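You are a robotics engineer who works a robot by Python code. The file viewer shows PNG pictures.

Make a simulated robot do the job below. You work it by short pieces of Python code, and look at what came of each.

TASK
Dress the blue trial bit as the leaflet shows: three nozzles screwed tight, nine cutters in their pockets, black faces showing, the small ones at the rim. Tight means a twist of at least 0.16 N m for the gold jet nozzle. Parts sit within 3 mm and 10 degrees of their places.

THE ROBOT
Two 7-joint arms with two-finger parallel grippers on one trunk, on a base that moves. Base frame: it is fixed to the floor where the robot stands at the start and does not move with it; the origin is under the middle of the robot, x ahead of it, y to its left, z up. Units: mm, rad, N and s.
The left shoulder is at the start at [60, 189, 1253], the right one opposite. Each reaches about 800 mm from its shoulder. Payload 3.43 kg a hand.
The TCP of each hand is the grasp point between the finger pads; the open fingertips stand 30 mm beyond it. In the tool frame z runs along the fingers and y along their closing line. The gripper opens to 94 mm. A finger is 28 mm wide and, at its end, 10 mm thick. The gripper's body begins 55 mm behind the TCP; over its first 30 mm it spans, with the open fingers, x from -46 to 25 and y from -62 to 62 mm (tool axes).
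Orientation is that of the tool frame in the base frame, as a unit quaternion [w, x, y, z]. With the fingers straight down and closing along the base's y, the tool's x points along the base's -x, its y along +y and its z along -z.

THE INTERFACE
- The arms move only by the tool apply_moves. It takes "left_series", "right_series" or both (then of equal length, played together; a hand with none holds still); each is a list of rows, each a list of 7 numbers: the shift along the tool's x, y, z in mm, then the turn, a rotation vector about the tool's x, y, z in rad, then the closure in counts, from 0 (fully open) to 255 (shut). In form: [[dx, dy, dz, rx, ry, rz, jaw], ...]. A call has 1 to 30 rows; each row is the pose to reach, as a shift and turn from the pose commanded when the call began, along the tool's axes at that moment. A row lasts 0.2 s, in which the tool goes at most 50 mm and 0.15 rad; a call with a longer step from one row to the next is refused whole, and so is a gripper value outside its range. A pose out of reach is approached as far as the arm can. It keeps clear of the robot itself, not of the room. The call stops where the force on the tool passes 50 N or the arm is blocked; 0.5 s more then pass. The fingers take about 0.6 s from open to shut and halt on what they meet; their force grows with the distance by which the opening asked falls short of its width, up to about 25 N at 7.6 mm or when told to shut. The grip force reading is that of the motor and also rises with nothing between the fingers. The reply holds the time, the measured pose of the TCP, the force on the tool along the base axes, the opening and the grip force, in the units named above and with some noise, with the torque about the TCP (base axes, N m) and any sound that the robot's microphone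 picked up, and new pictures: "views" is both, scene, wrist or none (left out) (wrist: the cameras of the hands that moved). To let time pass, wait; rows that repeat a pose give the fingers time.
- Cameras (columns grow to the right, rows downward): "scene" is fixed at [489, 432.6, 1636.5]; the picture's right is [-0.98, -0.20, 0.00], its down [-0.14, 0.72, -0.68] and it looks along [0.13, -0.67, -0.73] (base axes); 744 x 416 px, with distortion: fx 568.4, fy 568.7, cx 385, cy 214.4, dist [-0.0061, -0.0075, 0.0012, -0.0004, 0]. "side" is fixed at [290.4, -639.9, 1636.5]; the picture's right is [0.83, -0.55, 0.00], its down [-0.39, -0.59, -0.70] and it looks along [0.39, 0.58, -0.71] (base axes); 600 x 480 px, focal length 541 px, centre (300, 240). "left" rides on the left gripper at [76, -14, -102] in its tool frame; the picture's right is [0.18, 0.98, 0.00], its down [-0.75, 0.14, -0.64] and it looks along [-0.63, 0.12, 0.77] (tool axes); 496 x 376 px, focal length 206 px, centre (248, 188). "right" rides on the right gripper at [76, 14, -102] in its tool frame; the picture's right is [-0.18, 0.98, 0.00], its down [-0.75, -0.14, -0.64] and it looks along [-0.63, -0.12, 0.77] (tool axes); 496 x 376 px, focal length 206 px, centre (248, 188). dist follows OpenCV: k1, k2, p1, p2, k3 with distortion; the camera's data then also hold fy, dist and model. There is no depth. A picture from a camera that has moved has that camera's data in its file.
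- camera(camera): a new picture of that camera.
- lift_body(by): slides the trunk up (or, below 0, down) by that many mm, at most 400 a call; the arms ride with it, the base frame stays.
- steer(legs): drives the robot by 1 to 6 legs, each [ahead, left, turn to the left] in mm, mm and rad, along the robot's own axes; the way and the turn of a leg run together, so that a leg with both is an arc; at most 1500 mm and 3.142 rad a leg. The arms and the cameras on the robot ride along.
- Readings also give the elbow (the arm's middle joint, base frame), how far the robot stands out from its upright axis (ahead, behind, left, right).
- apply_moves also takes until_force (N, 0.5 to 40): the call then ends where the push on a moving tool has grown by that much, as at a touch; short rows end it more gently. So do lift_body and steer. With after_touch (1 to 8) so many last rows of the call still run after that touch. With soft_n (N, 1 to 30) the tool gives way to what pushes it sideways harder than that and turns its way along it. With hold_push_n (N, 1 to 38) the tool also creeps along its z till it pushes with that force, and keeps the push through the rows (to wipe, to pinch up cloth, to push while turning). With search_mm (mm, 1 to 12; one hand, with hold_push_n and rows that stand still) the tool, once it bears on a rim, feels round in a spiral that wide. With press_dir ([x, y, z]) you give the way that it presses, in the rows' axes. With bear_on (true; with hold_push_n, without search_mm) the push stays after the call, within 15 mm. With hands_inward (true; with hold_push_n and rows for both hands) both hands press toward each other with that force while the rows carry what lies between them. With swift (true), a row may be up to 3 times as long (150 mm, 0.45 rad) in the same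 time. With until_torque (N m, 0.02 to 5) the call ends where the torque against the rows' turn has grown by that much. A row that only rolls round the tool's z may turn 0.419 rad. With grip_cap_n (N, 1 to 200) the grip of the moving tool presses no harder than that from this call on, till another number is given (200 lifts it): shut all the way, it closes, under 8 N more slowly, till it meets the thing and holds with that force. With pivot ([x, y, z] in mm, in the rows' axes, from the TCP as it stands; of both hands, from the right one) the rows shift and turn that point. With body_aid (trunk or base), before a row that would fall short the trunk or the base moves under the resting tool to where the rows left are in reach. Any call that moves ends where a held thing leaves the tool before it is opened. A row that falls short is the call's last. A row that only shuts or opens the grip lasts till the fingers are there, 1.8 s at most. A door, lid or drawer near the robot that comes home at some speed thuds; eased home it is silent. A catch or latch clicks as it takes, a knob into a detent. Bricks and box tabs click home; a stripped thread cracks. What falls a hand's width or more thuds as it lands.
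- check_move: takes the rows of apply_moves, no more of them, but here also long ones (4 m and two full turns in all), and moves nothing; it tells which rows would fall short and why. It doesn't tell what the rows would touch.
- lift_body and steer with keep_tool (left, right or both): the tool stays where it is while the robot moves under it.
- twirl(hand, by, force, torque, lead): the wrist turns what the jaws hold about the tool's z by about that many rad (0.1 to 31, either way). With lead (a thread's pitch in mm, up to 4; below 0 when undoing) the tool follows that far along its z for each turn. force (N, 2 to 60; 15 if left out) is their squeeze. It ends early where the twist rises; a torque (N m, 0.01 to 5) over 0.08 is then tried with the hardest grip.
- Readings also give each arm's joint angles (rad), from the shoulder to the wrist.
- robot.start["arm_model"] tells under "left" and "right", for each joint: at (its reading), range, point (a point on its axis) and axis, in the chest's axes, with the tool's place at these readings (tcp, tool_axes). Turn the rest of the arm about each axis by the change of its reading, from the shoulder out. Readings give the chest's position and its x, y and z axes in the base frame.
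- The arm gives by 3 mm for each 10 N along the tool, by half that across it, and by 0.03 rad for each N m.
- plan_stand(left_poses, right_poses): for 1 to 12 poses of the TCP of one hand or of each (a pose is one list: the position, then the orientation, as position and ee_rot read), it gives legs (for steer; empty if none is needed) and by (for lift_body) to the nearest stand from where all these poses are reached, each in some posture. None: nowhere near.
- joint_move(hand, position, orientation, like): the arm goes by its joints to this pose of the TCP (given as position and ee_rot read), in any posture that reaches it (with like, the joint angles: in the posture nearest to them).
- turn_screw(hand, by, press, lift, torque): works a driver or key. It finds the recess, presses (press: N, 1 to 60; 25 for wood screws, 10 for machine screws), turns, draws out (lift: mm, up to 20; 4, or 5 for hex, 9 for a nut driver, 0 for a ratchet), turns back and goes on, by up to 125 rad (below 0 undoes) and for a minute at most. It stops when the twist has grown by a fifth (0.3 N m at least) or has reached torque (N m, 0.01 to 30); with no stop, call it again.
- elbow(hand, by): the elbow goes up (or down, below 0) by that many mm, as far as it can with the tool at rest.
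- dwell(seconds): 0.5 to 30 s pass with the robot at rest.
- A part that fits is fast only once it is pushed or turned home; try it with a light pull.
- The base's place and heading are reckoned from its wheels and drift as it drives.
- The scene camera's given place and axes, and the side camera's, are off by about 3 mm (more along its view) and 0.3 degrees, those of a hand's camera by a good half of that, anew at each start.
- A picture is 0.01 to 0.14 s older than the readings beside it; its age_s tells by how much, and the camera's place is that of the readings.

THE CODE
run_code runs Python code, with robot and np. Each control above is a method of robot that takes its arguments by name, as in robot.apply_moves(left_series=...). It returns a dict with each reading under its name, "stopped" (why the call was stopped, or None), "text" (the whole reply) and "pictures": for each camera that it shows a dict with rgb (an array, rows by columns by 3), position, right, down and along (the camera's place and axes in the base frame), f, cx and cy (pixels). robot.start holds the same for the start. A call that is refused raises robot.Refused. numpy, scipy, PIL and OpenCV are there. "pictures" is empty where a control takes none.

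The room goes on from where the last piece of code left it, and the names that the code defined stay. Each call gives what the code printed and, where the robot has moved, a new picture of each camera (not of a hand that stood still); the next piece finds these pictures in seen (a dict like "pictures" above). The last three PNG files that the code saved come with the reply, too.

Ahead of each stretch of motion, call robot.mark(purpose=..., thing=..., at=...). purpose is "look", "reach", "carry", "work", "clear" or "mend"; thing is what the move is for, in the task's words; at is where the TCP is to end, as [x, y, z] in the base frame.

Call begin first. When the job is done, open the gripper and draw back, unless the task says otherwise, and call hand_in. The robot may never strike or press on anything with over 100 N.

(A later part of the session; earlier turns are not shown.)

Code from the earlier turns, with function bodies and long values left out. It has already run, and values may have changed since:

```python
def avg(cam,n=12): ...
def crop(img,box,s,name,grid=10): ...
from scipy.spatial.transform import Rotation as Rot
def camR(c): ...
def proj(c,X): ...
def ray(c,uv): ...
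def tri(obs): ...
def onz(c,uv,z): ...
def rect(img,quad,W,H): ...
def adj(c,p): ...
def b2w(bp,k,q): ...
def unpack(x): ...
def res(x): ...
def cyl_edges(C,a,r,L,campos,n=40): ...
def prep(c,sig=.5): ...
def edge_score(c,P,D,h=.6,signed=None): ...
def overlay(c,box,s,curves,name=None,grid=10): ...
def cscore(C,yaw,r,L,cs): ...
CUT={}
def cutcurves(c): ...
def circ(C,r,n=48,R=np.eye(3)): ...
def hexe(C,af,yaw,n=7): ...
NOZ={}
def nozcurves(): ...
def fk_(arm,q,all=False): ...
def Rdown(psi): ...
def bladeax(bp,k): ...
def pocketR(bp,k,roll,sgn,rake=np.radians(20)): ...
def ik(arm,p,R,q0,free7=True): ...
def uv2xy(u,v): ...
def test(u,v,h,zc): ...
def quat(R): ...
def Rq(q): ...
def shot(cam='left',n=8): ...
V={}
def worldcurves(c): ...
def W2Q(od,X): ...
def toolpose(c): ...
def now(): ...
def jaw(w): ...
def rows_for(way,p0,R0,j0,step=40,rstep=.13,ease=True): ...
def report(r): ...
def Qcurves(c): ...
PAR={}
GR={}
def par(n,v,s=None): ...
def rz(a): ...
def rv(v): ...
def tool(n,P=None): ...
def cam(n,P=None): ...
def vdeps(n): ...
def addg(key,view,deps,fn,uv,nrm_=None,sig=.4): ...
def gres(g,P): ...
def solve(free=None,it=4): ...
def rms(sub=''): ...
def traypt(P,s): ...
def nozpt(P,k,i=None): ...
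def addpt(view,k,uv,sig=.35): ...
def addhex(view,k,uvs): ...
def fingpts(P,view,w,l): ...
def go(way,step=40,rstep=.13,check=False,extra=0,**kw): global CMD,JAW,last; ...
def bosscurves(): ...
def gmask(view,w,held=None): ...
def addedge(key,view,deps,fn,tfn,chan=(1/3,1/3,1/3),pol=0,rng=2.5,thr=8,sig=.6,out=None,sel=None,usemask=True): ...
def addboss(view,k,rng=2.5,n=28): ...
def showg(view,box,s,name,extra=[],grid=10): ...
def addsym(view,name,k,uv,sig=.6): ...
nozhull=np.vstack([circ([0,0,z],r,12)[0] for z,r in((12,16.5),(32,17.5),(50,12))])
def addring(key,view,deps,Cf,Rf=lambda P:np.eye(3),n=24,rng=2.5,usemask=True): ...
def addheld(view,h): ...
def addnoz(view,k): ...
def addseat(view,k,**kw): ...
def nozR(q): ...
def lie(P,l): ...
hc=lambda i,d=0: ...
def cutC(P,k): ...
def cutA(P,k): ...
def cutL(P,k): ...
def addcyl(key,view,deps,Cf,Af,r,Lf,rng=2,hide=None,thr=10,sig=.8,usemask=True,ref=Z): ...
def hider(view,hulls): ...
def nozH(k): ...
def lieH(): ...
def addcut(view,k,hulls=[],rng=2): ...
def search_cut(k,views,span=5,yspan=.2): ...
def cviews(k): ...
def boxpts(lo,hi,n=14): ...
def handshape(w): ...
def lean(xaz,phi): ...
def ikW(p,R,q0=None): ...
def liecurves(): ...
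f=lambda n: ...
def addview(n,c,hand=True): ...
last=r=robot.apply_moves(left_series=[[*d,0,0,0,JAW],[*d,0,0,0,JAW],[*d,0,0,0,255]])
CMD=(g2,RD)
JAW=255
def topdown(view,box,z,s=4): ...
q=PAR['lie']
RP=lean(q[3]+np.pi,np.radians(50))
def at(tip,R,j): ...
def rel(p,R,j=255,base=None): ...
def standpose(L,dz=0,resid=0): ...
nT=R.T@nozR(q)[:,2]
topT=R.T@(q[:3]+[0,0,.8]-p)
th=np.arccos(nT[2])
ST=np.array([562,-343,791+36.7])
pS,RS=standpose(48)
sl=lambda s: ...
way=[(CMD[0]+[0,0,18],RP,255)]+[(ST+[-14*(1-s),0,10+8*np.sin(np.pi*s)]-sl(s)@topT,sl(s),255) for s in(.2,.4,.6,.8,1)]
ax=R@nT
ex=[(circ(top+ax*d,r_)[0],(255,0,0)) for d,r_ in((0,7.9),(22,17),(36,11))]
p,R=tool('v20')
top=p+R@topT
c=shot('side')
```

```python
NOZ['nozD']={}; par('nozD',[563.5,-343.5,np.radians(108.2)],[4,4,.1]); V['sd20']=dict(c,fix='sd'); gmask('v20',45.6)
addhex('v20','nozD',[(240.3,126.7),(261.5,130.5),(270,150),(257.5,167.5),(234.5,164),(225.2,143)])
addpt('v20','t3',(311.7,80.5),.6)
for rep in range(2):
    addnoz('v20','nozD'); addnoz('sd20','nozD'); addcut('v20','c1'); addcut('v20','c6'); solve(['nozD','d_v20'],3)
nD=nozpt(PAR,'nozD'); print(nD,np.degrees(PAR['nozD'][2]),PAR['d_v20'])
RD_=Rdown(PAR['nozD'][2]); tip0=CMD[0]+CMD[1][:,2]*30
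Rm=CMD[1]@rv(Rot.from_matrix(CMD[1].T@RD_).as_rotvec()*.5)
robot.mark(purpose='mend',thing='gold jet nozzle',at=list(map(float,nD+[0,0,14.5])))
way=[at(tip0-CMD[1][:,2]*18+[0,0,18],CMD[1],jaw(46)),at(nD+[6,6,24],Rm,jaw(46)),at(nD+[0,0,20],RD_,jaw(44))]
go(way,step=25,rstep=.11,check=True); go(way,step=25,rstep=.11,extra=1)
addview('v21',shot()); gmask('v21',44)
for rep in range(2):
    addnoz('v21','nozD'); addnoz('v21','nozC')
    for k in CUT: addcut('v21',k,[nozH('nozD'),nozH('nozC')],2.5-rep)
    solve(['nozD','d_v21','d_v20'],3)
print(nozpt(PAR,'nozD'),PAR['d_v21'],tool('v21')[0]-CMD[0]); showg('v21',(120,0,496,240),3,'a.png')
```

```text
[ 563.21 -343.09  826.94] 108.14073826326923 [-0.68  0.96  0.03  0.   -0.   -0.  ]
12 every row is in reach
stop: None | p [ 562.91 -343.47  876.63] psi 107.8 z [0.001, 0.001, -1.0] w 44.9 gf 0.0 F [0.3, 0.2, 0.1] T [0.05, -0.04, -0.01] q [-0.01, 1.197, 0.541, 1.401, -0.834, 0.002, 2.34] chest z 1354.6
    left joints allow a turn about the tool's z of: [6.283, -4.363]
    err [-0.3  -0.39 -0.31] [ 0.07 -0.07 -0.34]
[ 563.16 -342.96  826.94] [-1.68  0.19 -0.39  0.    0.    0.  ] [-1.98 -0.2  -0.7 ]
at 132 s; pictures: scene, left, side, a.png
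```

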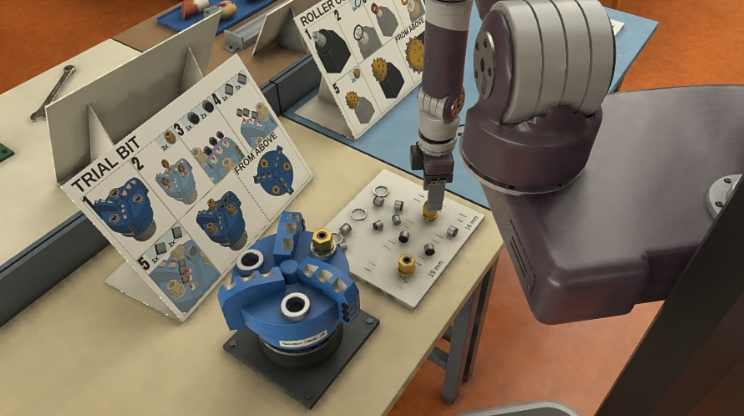

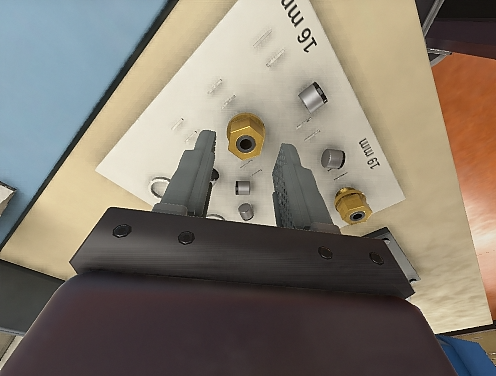

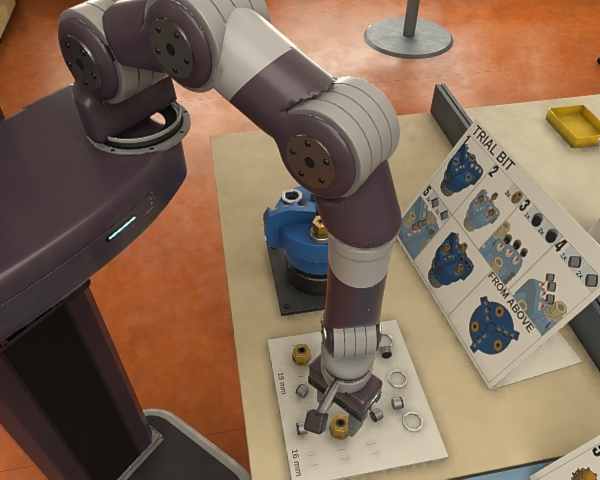

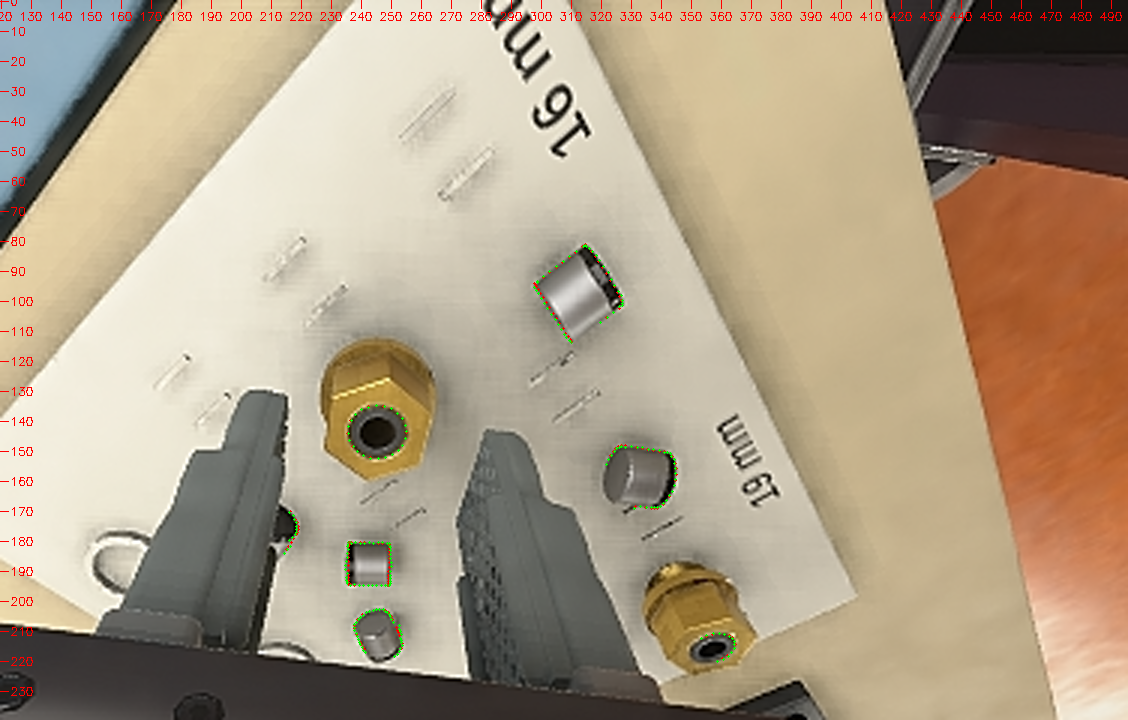

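```python
def sync(view):
    global CMD
    p,R=tool(view); print('  sync',p-CMD[0],np.degrees(Rot.from_matrix(R@CMD[1].T).as_rotvec())); CMD=(p,R)
def goshut(way,step=20,rstep=.11,jshut=255,**kw):
    "reach, rest a row, close"
    global JAW,last,CMD
    p0,R0=CMD; rows=rows_for(way,p0,R0,JAW,step,rstep); rows+=[rows[-1],rows[-1][:6]+[jshut]]
    last=r=robot.apply_moves(left_series=rows,**kw); report(r); JAW=jshut
    CMD=(way[-1][0],way[-1][1]) if not r['stopped'] else now()
    return r
sync('v21'); nD=nozpt(PAR,'nozD')
goshut([(nD+[0,0,36],RD_,jaw(44)),(nD+[0,0,14.5],RD_,jaw(40))])
addview('v22',shot()); gmask('v22',26.9,nozhull); par('hD',[0,0,14.5],[3,.15,1])
for rep in range(2): addheld('v22','hD'); solve(['hD'],3)
print(PAR['hD']); showg('v22',(185,90,315,210),7,'a.png')
```

```text
sync [-1.98 -0.2  -0.7 ] [ 0.09 -0.02 -0.3 ]
stop: None | p [ 562.2  -342.54  841.47] psi 108.4 z [0.0, 0.004, -1.0] w 26.6 gf 25.0 F [-0.1, -0.2, 0.2] T [0.0, -0.03, 0.01] q [-0.007, 1.349, 0.473, 1.319, -0.815, 0.002, 2.325] chest z 1354.6
    left joints allow a turn about the tool's z of: [6.283, -4.363]
[-1.58 -0.04 14.1 ]
at 133 s; pictures: scene, left, side, a.png
```

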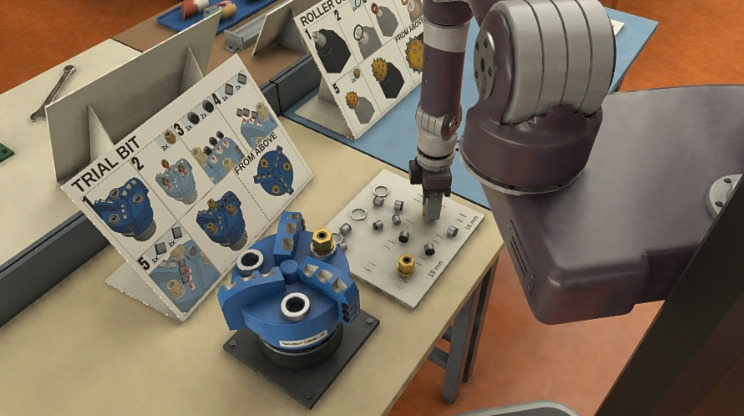

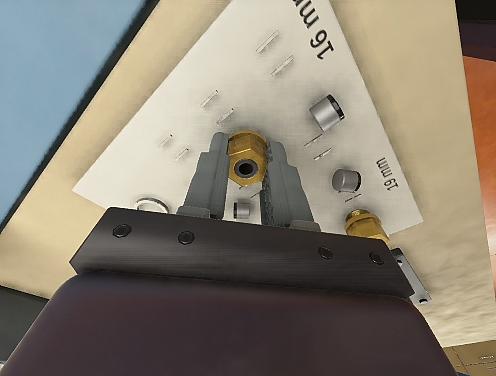

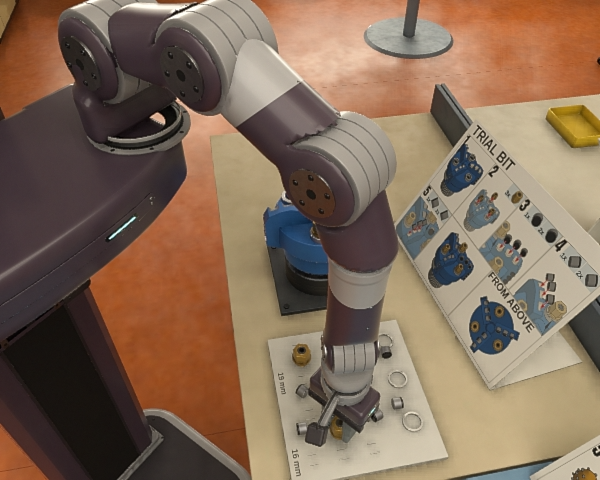

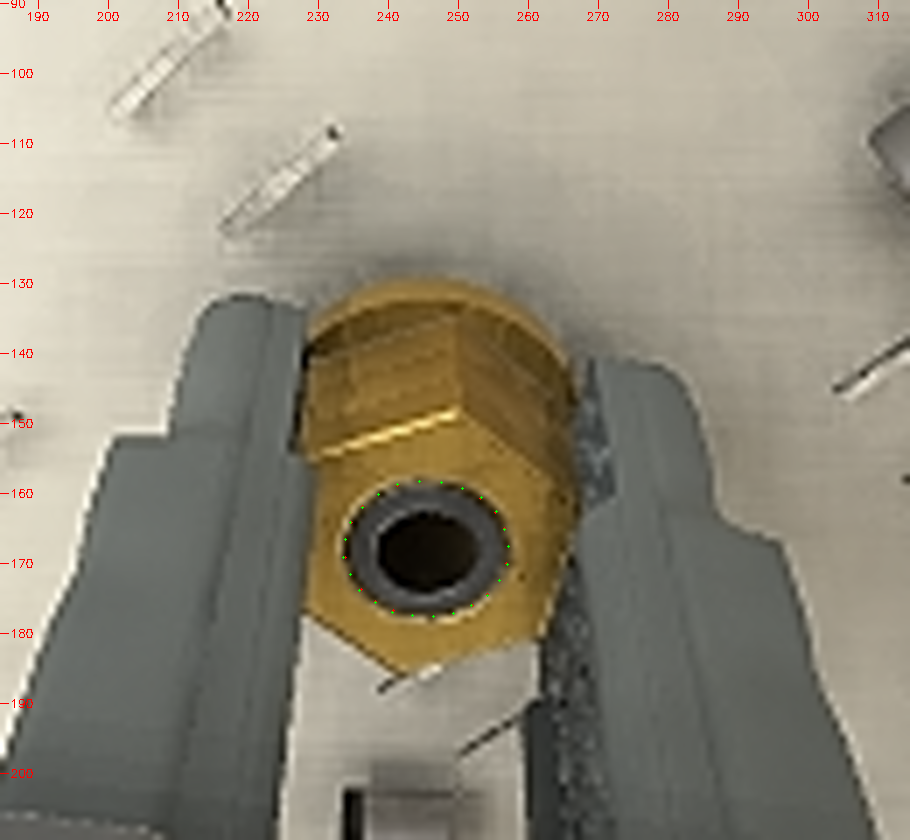

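```python
B=[b2w(PAR['bit'],k,PAR['boss']) for k in range(3)]; p=CMD[0]; R1=Rdown(np.radians(100)); hD=PAR['hD']
tg=B[1]-R1@np.r_[hD[:2],0]
robot.mark(purpose='carry',thing='gold jet nozzle',at=list(map(float,tg+[0,0,47])))
way=[(p+[0,0,30],RD_,255),(p+[40,45,130],RD_,255),(np.array([690,-205,1058.]),Rdown(np.radians(104)),255),(np.array([725,-160,1068.]),Rdown(np.radians(103)),255),(tg+[-10,-18,98],R1,255),(tg+[0,0,84],R1,255),(tg+[0,0,60],R1,255)]
go(way,step=26,extra=1)
addview('v23',shot()); gmask('v23',26.7,nozhull)
for rep in range(3):
    for k in(1,2): addboss('v23',k,3-rep*.7)
    addseat('v23',0); addheld('v23','hD'); solve(['d_v23','hD'],2)
rms('v23'); print(PAR['hD'],PAR['d_v23'],tool('v23')[0]-CMD[0])
showg('v23',(90,0,420,235),4,'a.png')
```

```text
stop: None | p [ 787.87  -31.77 1028.97] psi 100.4 z [0.004, 0.003, -1.0] w 26.6 gf 24.7 F [0.3, 0.0, -1.8] T [0.01, -0.01, -0.02] q [1.18, 0.45, 1.021, 1.351, -0.007, 0.314, 0.194] chest z 1354.6
    left joints allow a turn about the tool's z of: [3.142, -2.793]
    err [-2.53  3.51  0.77] [ 0.15 -0.24  0.43]
v23.boss1_0:0.70 v23.boss1_1:0.54 v23.boss2_0:0.52 v23.boss2_1:0.71 v23.hD:0.21
[-1.65 -0.07 13.95] [ 0.28 -0.82  0.16 -0.   -0.    0.  ] [-2.24  2.69  0.93]
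at 139 s; pictures: scene, left, side, a.png
```

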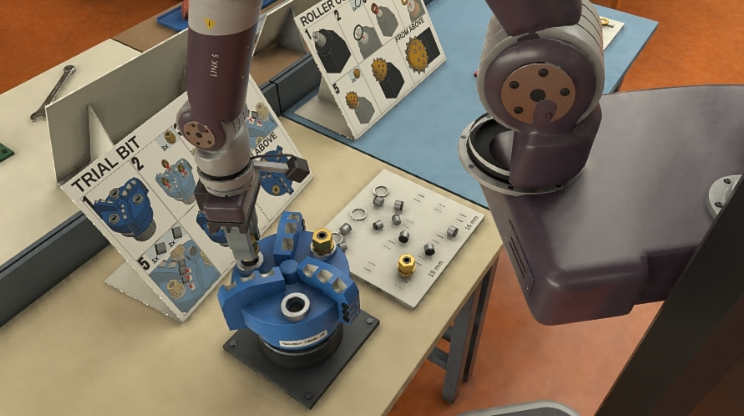

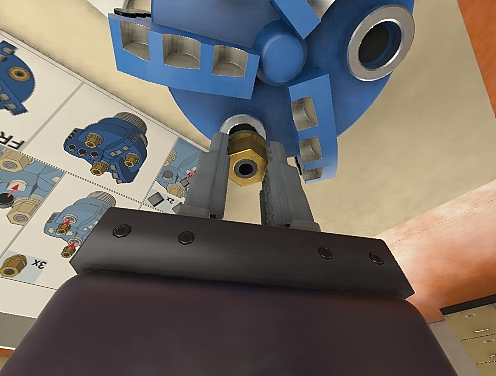

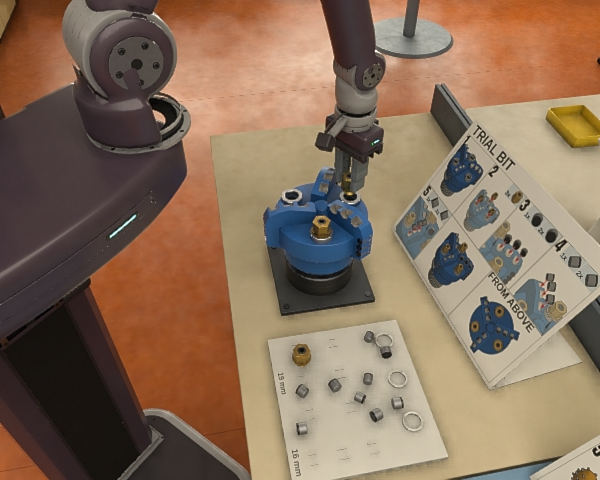

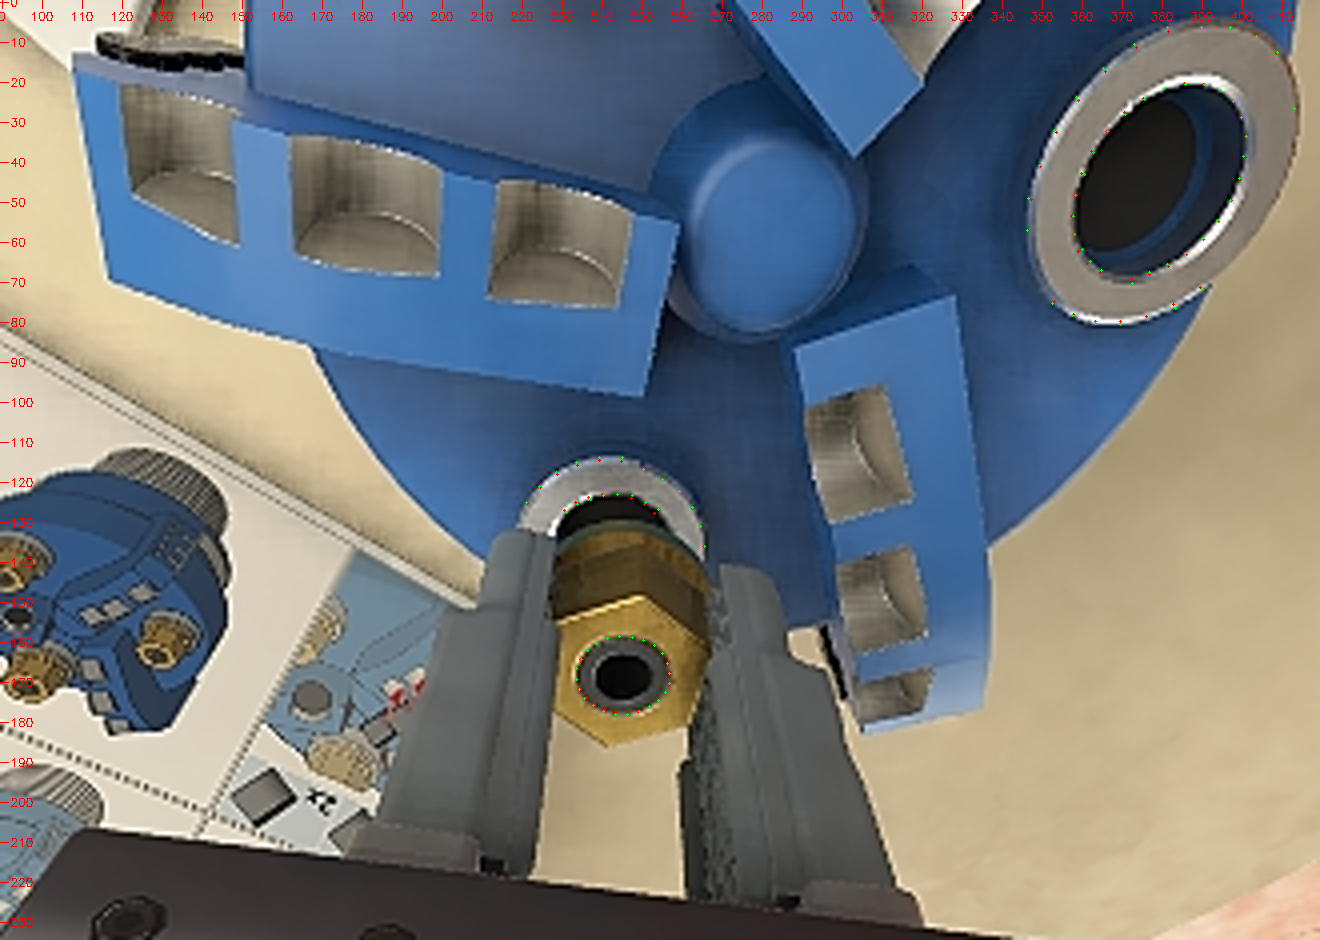

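```python
def sync(view,rot=0):
    global CMD
    p,R=tool(view); e=Rot.from_matrix(R@CMD[1].T).as_rotvec(); print('  sync',p-CMD[0],np.degrees(e)); CMD=(p,rv(e*rot)@CMD[1])
sync('v23',.6); hD=PAR['hD']; tg=B[1]-R1@np.r_[hD[:2],0]
r=go([(tg+[0,0,56],R1,255),(tg+[0,0,38],R1,255)],step=3.5,until_force=5)
addview('v24',shot()); gmask('v24',26.7,nozhull)
for rep in range(3):
    for k in(1,2): addboss('v24',k,3-rep*.7)
    addheld('v24','hD'); solve(['d_v24','hD'],2)
p,R=tool('v24'); print('top - port',p+R@PAR['hD']-B[1])
showg('v24',(90,0,420,235),4,'a.png')
```

```text
sync [-2.24  2.69  0.93] [ 0.12 -0.24  0.47]
stop: stopped in row 6 (left hand): the force on the tool changed by as much as was asked; the commanded pose now lies on the row's line, as far along as the tool got | p [ 792.13  -34.86 1016.67] psi 100.0 z [0.001, 0.004, -1.0] w 26.6 gf 25.0 F [-1.1, 0.7, -0.5] T [0.01, 0.02, 0.0] q [1.171, 0.501, 1.016, 1.314, -0.009, 0.307, 0.195] chest z 1354.6
    left joints allow a turn about the tool's z of: [3.142, -2.793]
    stopped in row 6 (left hand): the force on the tool changed by as much as was asked; the commanded pose now lies on the row's line, as far along as the tool got
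top - port [ 1.25 -0.02 34.86]
at 141 s; pictures: scene, left, side, a.png
```

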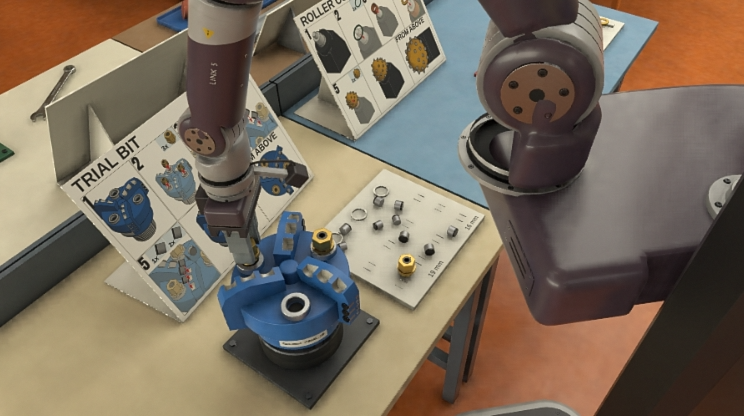

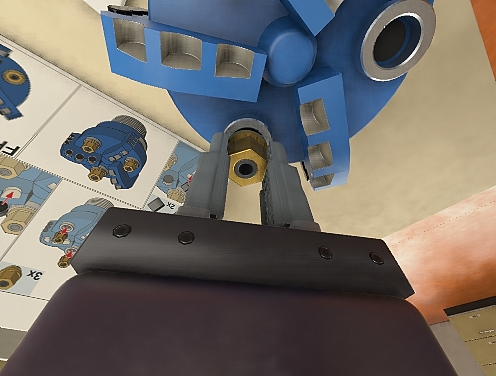

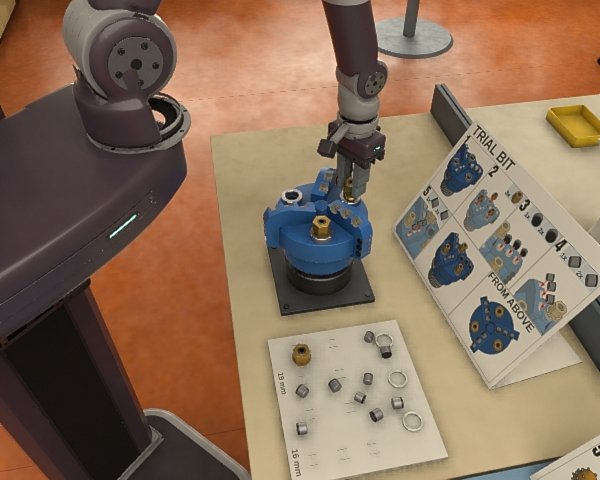

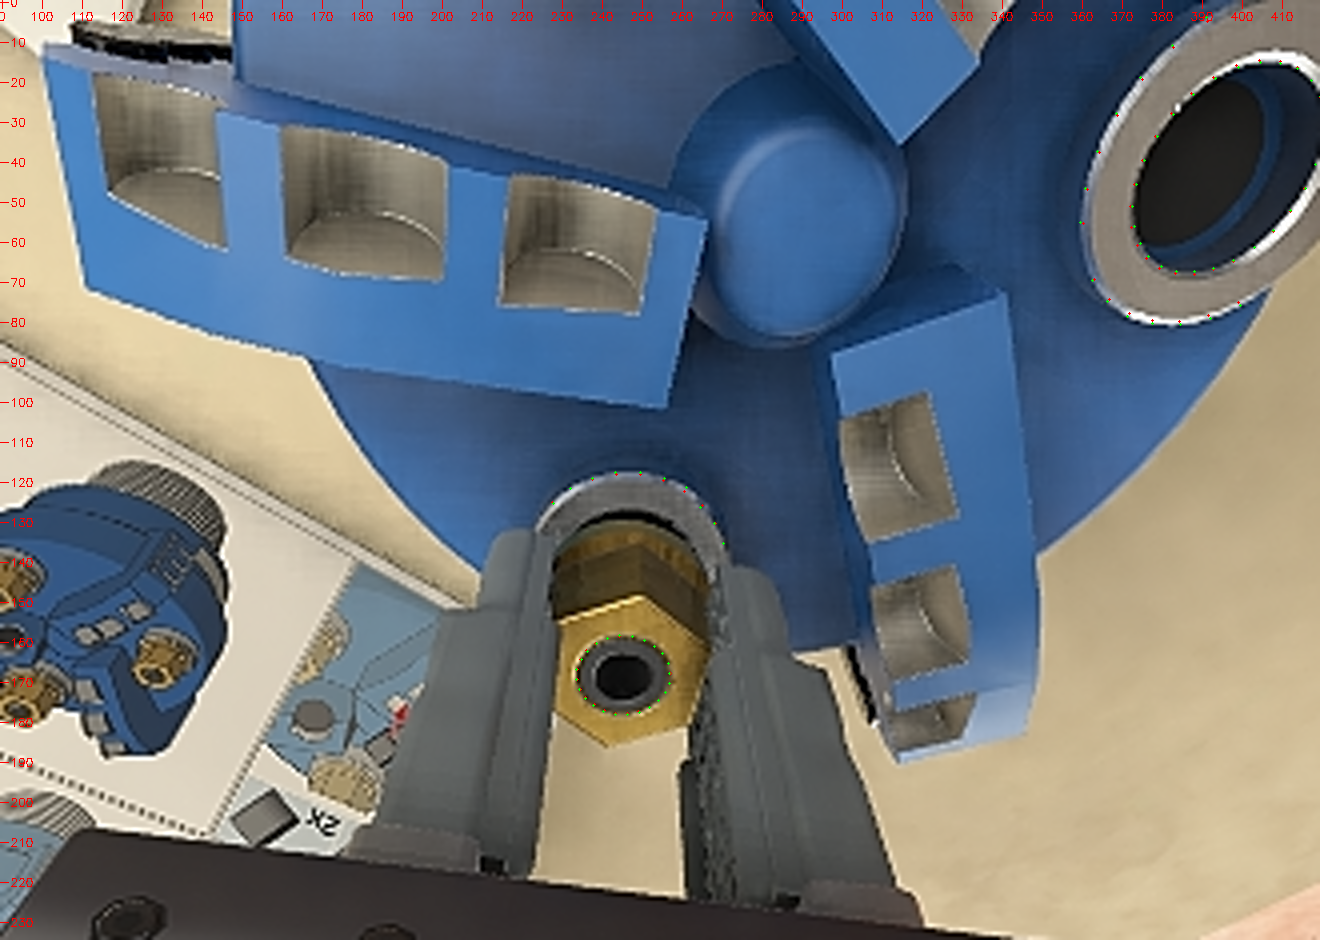

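```python
def startthread(view,h,k,ang=2.6,push=4):
    global last,CMD
    p,R=tool(view); off=R.T@(B[k]-p); off[2]=0; hx=np.r_[PAR[h][0],0,0]; off=hx+(off-hx)*.9
    A=[0]+list(np.minimum(np.cumsum([.07]+[.145]*19),ang)); A=A[:A.index(ang)+1]+[ang]
    rows=[[*map(float,off-rz(a)@hx),0,0,float(a),255] for a in A]
    last=r=robot.apply_moves(left_series=rows,hold_push_n=push,until_torque=0.15); report(r); CMD=now()
robot.mark(purpose='work',thing='gold jet nozzle',at=list(map(float,B[1]+[0,0,41])))
startthread('v24','hD',1)
addview('v25',shot()); gmask('v25',26.7,nozhull)
for rep in range(3):
    for k in(1,2): addboss('v25',k,3-rep*.7)
    addseat('v25',0); addheld('v25','hD'); solve(['d_v25'],2)
p,R=tool('v25'); print('top - port',p+R@PAR['hD']-B[1],'tool-port',p-B[1]); rms('v25')
showg('v25',(90,0,420,235),4,'a.png')
```

```text
stop: None | p [ 792.81  -33.56 1010.94] psi -49.2 z [0.001, 0.002, -1.0] w 26.6 gf 25.3 F [-3.3, 4.2, 2.5] T [0.0, -0.06, 0.02] q [1.175, 0.545, 0.977, 1.325, -0.007, 0.295, -2.414] chest z 1354.8
    left joints allow a turn about the tool's z of: [0.524, -5.411]
top - port [-1.17 -0.15 29.31] tool-port [ 0.08  0.81 43.12]
v25.boss1_1:0.53 v25.boss2_0:0.40 v25.boss2_1:0.42 v25.hD:0.35
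at 146 s; pictures: scene, left, side, a.png
```

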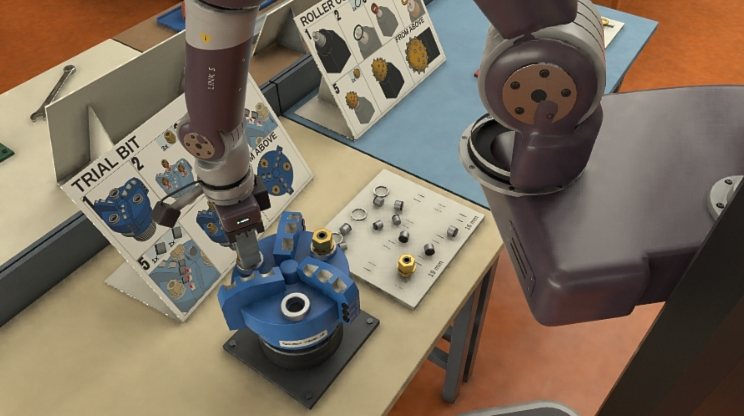

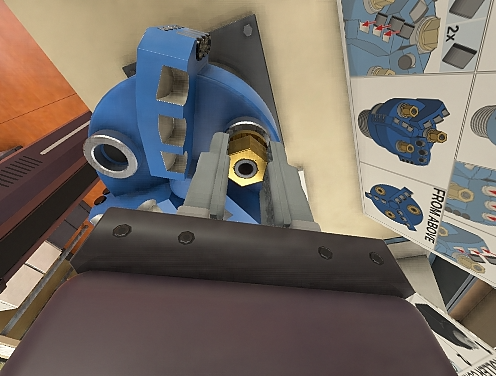

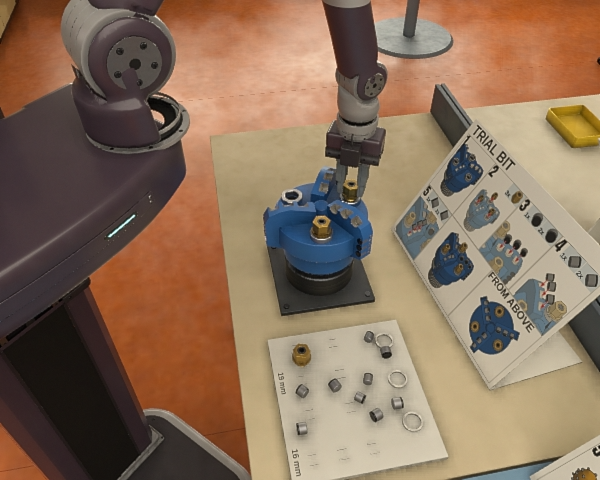

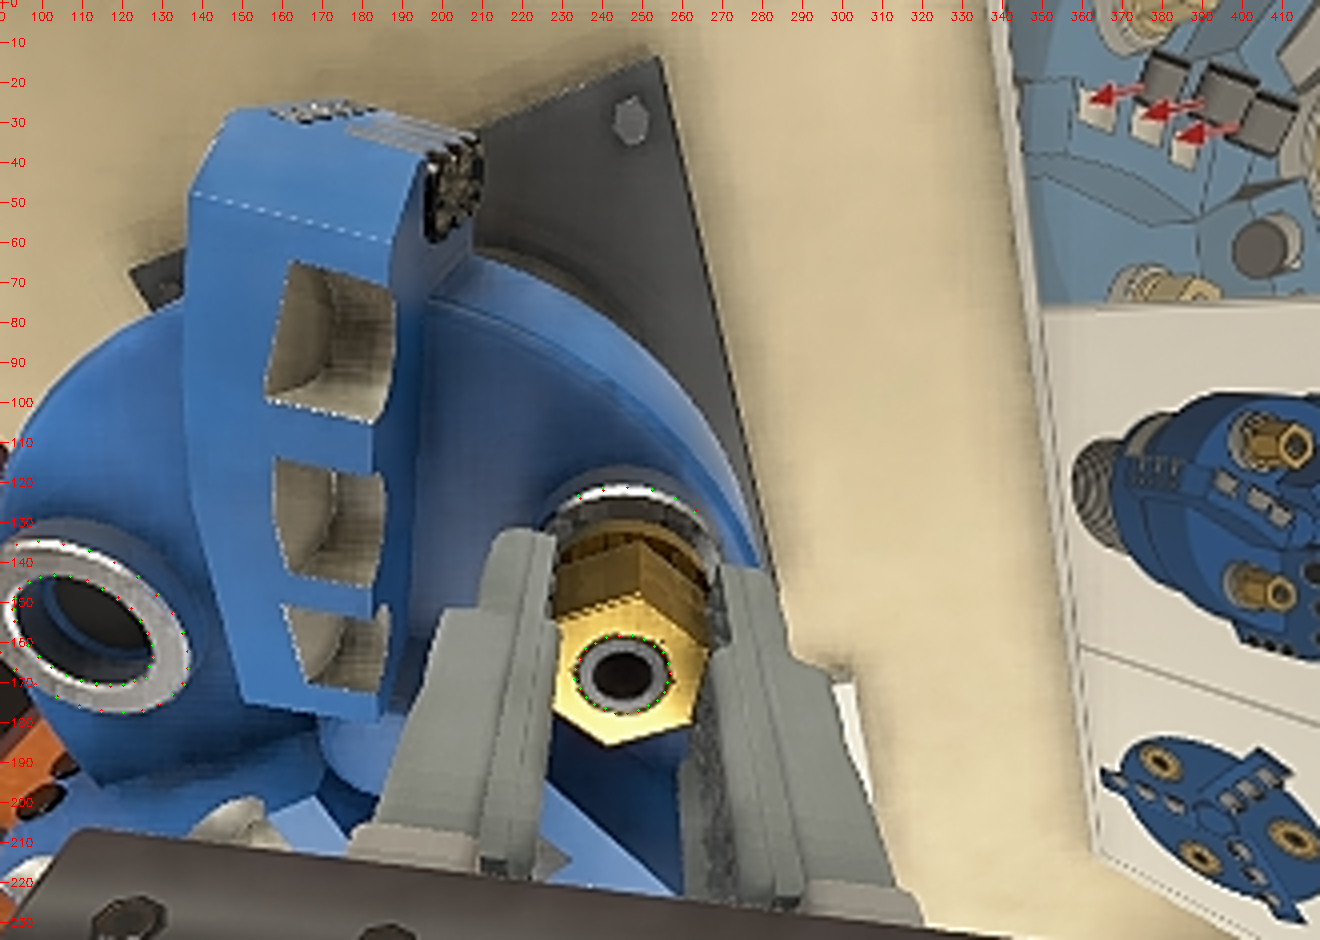

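```python
last=r=robot.apply_moves(left_series=[[-1.3,-.7,0,0,0,0,jaw(34)]]); report(r)
last=r=robot.twirl(hand='left',by=22,force=15,torque=0.24,lead=2.5); report(r); CMD=now(); JAW=jaw(r['left_width'])
addview('v26',shot()); gmask('v26',r['left_width']); par('seat1',[25.],10)
for rep in range(3):
    addboss('v26',2,3-rep*.7); addboss('v26',1,3-rep*.7); GR.pop('v26.boss1_0',None)
    addseat('v26',0); addseat('v26',1); solve(['d_v26','seat1'],2)
print(PAR['seat0'],PAR['seat1'],PAR['d_v26']); rms('v26'); showg('v26',(90,0,420,235),4,'a.png')
c=shot('side'); crop(c['f32'],(300,160,380,250),10,'b.png',5);
```

```text
stop: None | p [ 793.68  -34.89 1010.15] psi -49.2 z [0.002, 0.003, -1.0] w 33.8 gf 0.0 F [-0.2, 0.3, -0.2] T [0.0, 0.01, -0.01] q [1.173, 0.545, 0.979, 1.326, -0.007, 0.291, -2.414] chest z 1355.5
    left joints allow a turn about the tool's z of: [0.524, -5.411]
stop: the twist at the wrist rose to the torque asked for | p [ 792.34  -35.45 1004.84] psi 130.4 z [0.008, 0.008, -1.0] w 41.8 gf 0.0 F [0.0, 0.6, 0.2] T [0.07, 0.02, -0.02] q [1.169, 0.703, 0.698, 1.545, -0.047, 0.185, 0.766] chest z 1355.5
    fingers rolled: 16.371
    strokes: 8
    stopped: the twist at the wrist rose to the torque asked for
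[24.98] [25.79] [-0.29  0.4   1.53  0.    0.    0.  ]
v26.boss2_0:0.34 v26.boss2_1:0.79 v26.boss1_1:0.34 v26.seat1:0.19
at 215 s; pictures: scene, left, side, a.png, b.png
```

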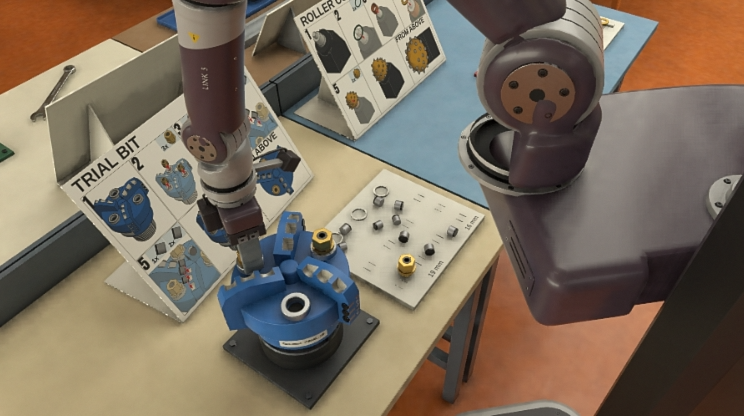

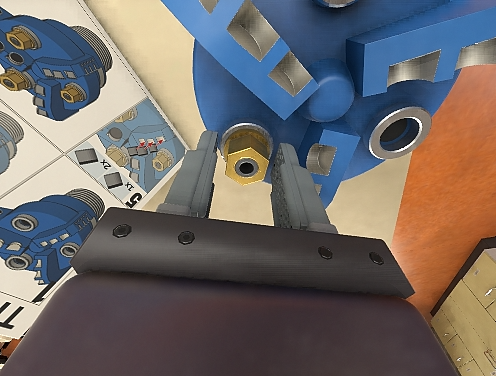

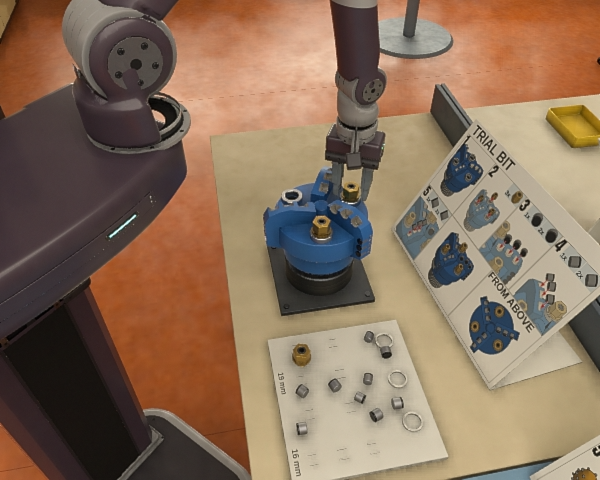

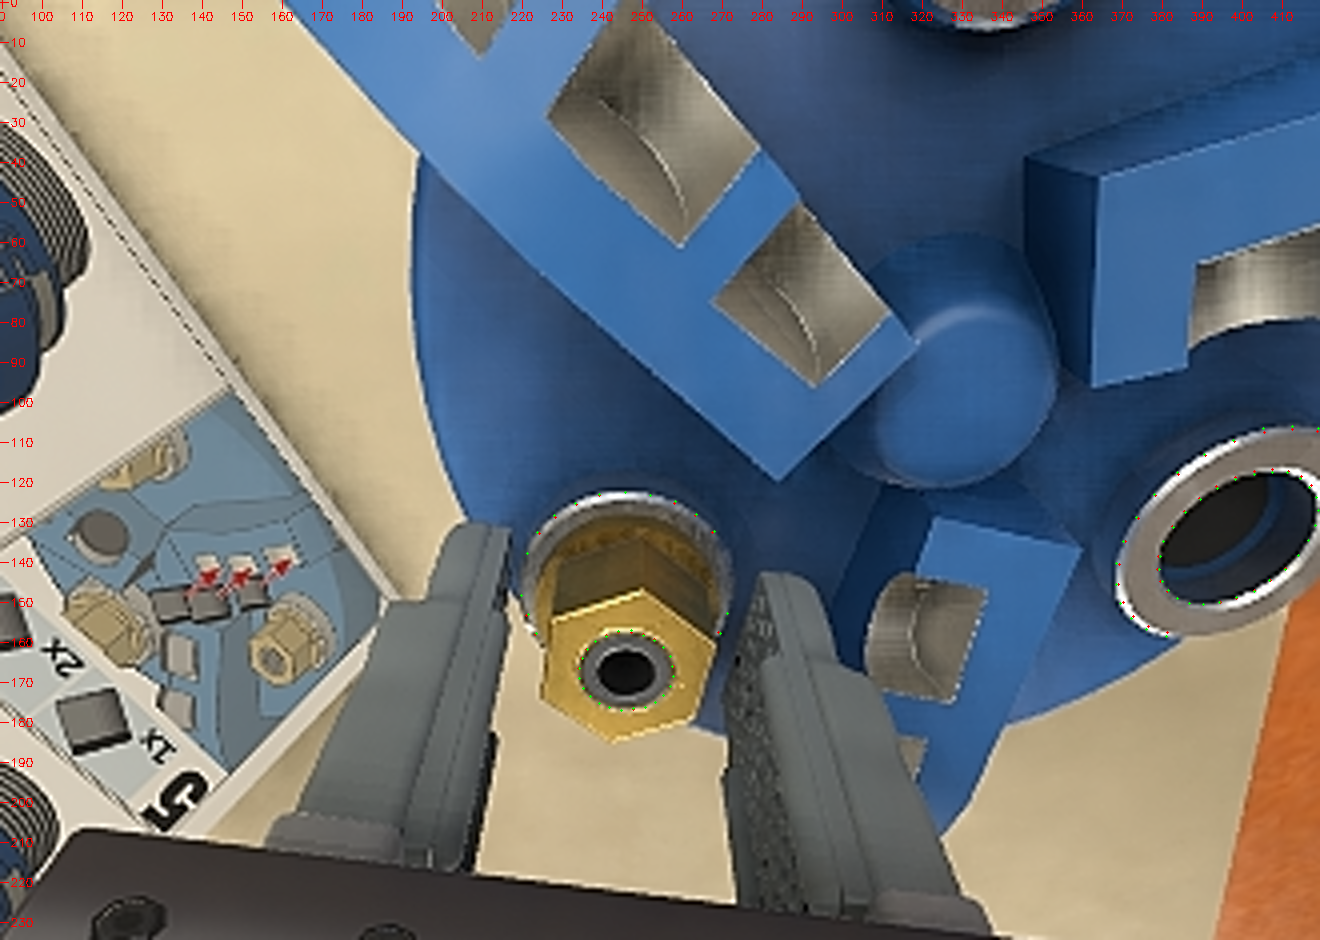

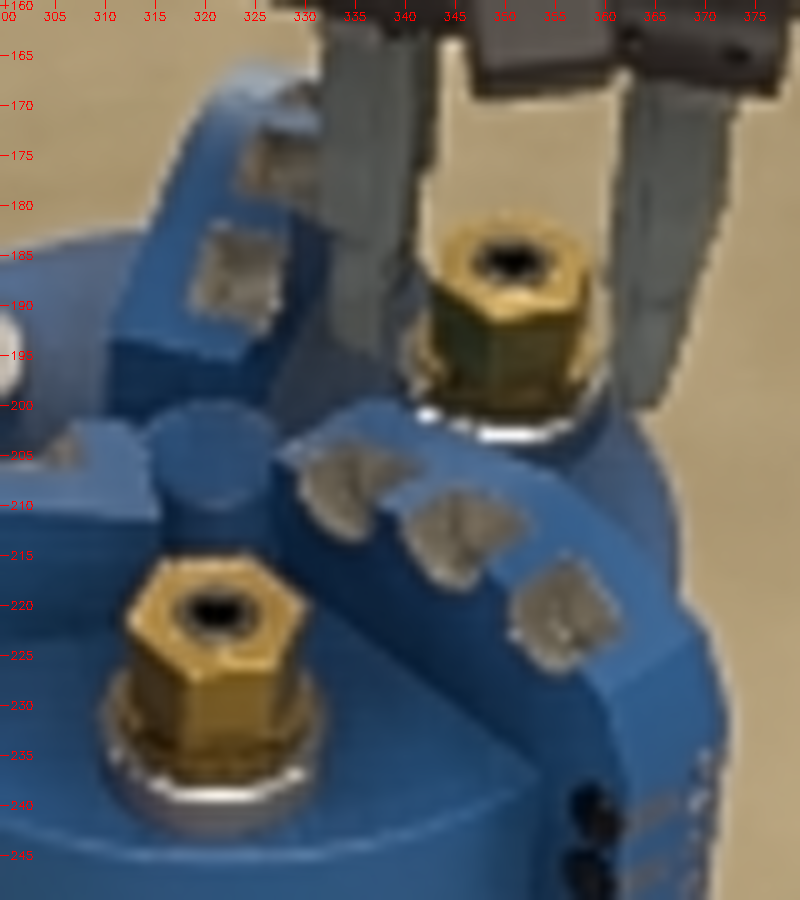

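```python
nC=nozpt(PAR,'nozC'); RC=Rdown(PAR['nozC'][2]+np.pi/3); p,R=CMD; print(nC,np.degrees(PAR['nozC'][2]))
robot.mark(purpose='reach',thing='gold jet nozzle',at=list(map(float,nC+[0,0,14.5])))
way=[(p+[0,0,36],Rdown(np.radians(130)),jaw(44)),(p+[-25,-20,52],Rdown(np.radians(128)),jaw(44)),(np.array([640,-150,1050.]),Rdown(np.radians(118)),jaw(44)),(np.r_[nC[:2]+[6,4],1000],RC,jaw(44)),(nC+[0,0,50],RC,jaw(44))]
go(way,step=38,extra=1)
addview('v27',shot()); gmask('v27',44)
for rep in range(3):
    addnoz('v27','nozC')
    for k in CUT: addcut('v27',k,[nozH('nozC')],3-rep*.7)
    solve(['d_v27'],2)
print(PAR['d_v27'],tool('v27')[0]-CMD[0]); showg('v27',(0,0,400,240),3,'a.png')
```

```text
[ 582.17 -196.72  826.94] 51.7011029980901
stop: None | p [ 581.58 -195.63  877.47] psi 112.0 z [0.007, 0.001, -1.0] w 43.7 gf 0.1 F [-0.8, 0.6, 0.0] T [-0.02, 0.0, 0.02] q [0.325, 0.984, 0.984, 1.48, 0.019, -0.312, 1.222] chest z 1354.3
    left joints allow a turn about the tool's z of: [4.189, -1.745]
    err [-0.59  1.08  0.53] [ 0.03 -0.39  0.3 ]
[-0.65 -0.   -1.02  0.    0.   -0.  ] [-1.24  1.08 -0.48]
at 219 s; pictures: scene, left, side, a.png
```

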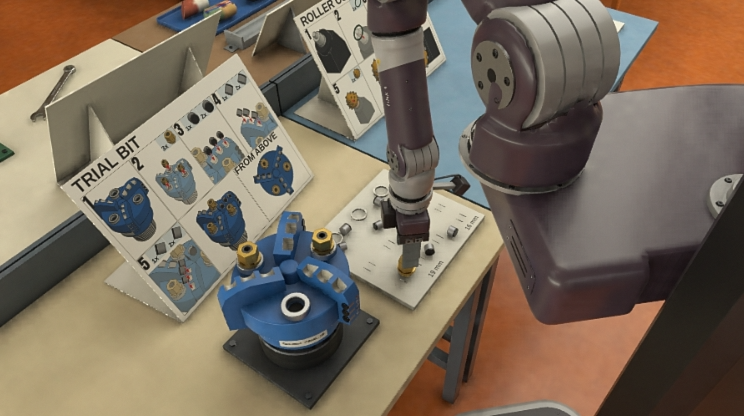

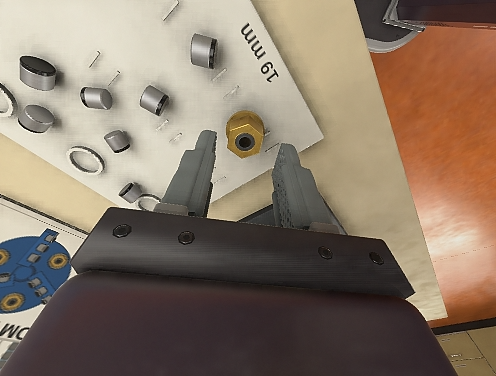

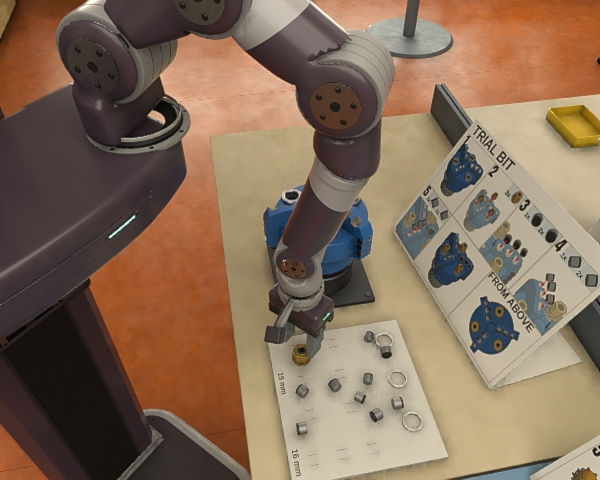

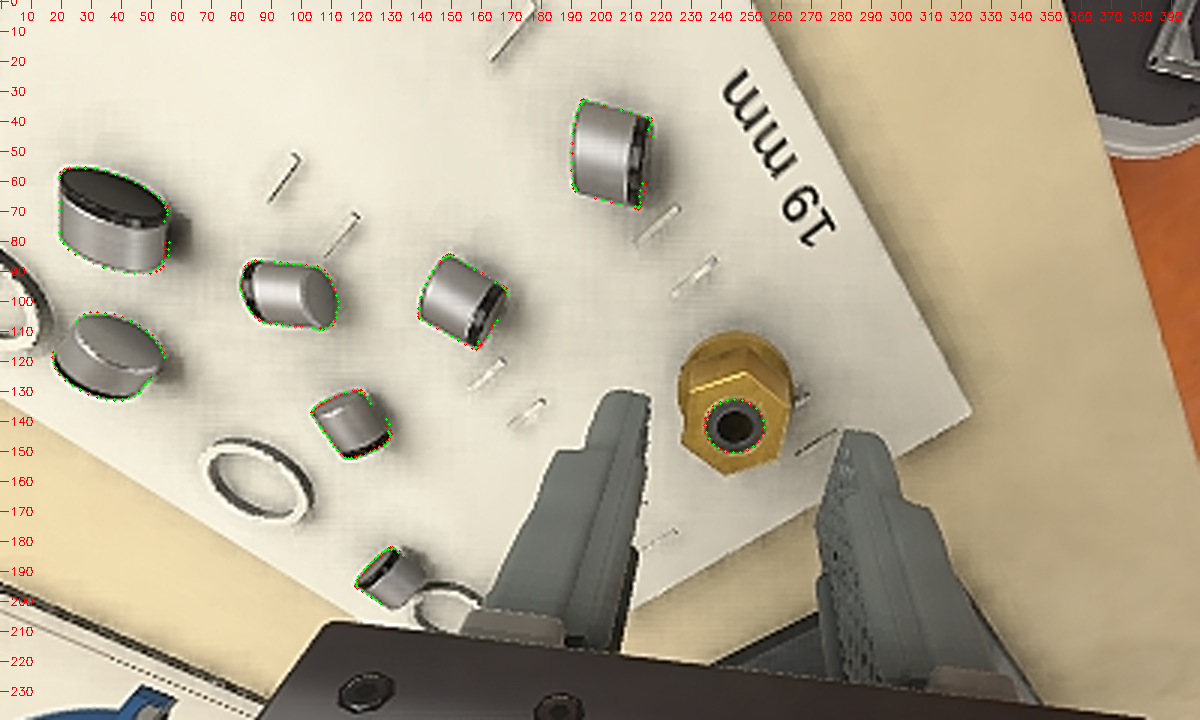

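```python
sync('v27',.5)
goshut([(nC+[0,0,36],RC,jaw(44)),(nC+[0,0,14.5],RC,jaw(40))])
addview('v28',shot()); gmask('v28',26.9,nozhull); par('hC',[0,0,14.5],[3,.15,1])
for rep in range(2): addheld('v28','hC'); solve(['hC'],3)
print(PAR['hC']); assert 25<last['left_width']<28.5
p=CMD[0]; R1=Rdown(np.radians(125)); tg=B[2]-R1@np.r_[PAR['hC'][:2],0]
robot.mark(purpose='carry',thing='gold jet nozzle',at=list(map(float,tg+[0,0,47])))
way=[(p+[0,0,30],RC,255),(p+[5,8,170],RC,255),(np.array([612,-135,1060.]),Rdown(np.radians(116)),255),(np.array([640,-80,1070.]),Rdown(np.radians(120)),255),(tg+[-8,-14,100],R1,255),(tg+[0,0,84],R1,255),(tg+[0,0,60],R1,255)]
r=go(way,step=26,extra=1)
addview('v29',shot()); gmask('v29',26.7,nozhull)
for rep in range(3):
    addboss('v29',2,3.5-rep); addseat('v29',0,rng=3.5-rep); addseat('v29',1,rng=3.5-rep); addheld('v29','hC'); solve(['d_v29','hC'],2)
rms('v29'); print(PAR['hC'],PAR['d_v29'],tool('v29')[0]-CMD[0])
showg('v29',(40,0,370,235),4,'a.png')
```

```text
sync [-1.24  1.08 -0.48] [ 0.06 -0.35  0.17]
stop: None | p [ 584.03 -196.4   840.73] psi 111.4 z [0.003, 0.006, -1.0] w 26.8 gf 25.1 F [-1.6, 0.6, 0.8] T [-0.01, -0.01, -0.03] q [0.333, 1.131, 0.956, 1.349, 0.019, -0.297, 1.206] chest z 1354.3
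    left joints allow a turn about the tool's z of: [4.189, -1.745]
[ 0.65 -0.03 14.16]
stop: None | p [ 704.99   26.51 1027.09] psi 124.9 z [0.003, 0.0, -1.0] w 26.8 gf 25.0 F [-0.6, 0.1, -1.4] T [0.0, -0.04, -0.01] q [1.398, 0.639, 0.59, 1.991, 0.0, -0.082, 0.394] chest z 1355.7
    left joints allow a turn about the tool's z of: [6.109, -5.411]
    err [ 5.18  0.03 -1.11] [ 0.   -0.2  -0.12]
v29.boss2_0:0.56 v29.boss2_1:0.67 v29.seat1:0.33 v29.hC:0.13 v29.seat0:0.49
[ 0.66 -0.04 14.05] [-1.95 -0.77  1.21 -0.   -0.   -0.  ] [ 3.23 -0.74  0.1 ]
at 225 s; pictures: scene, left, side, a.png
```

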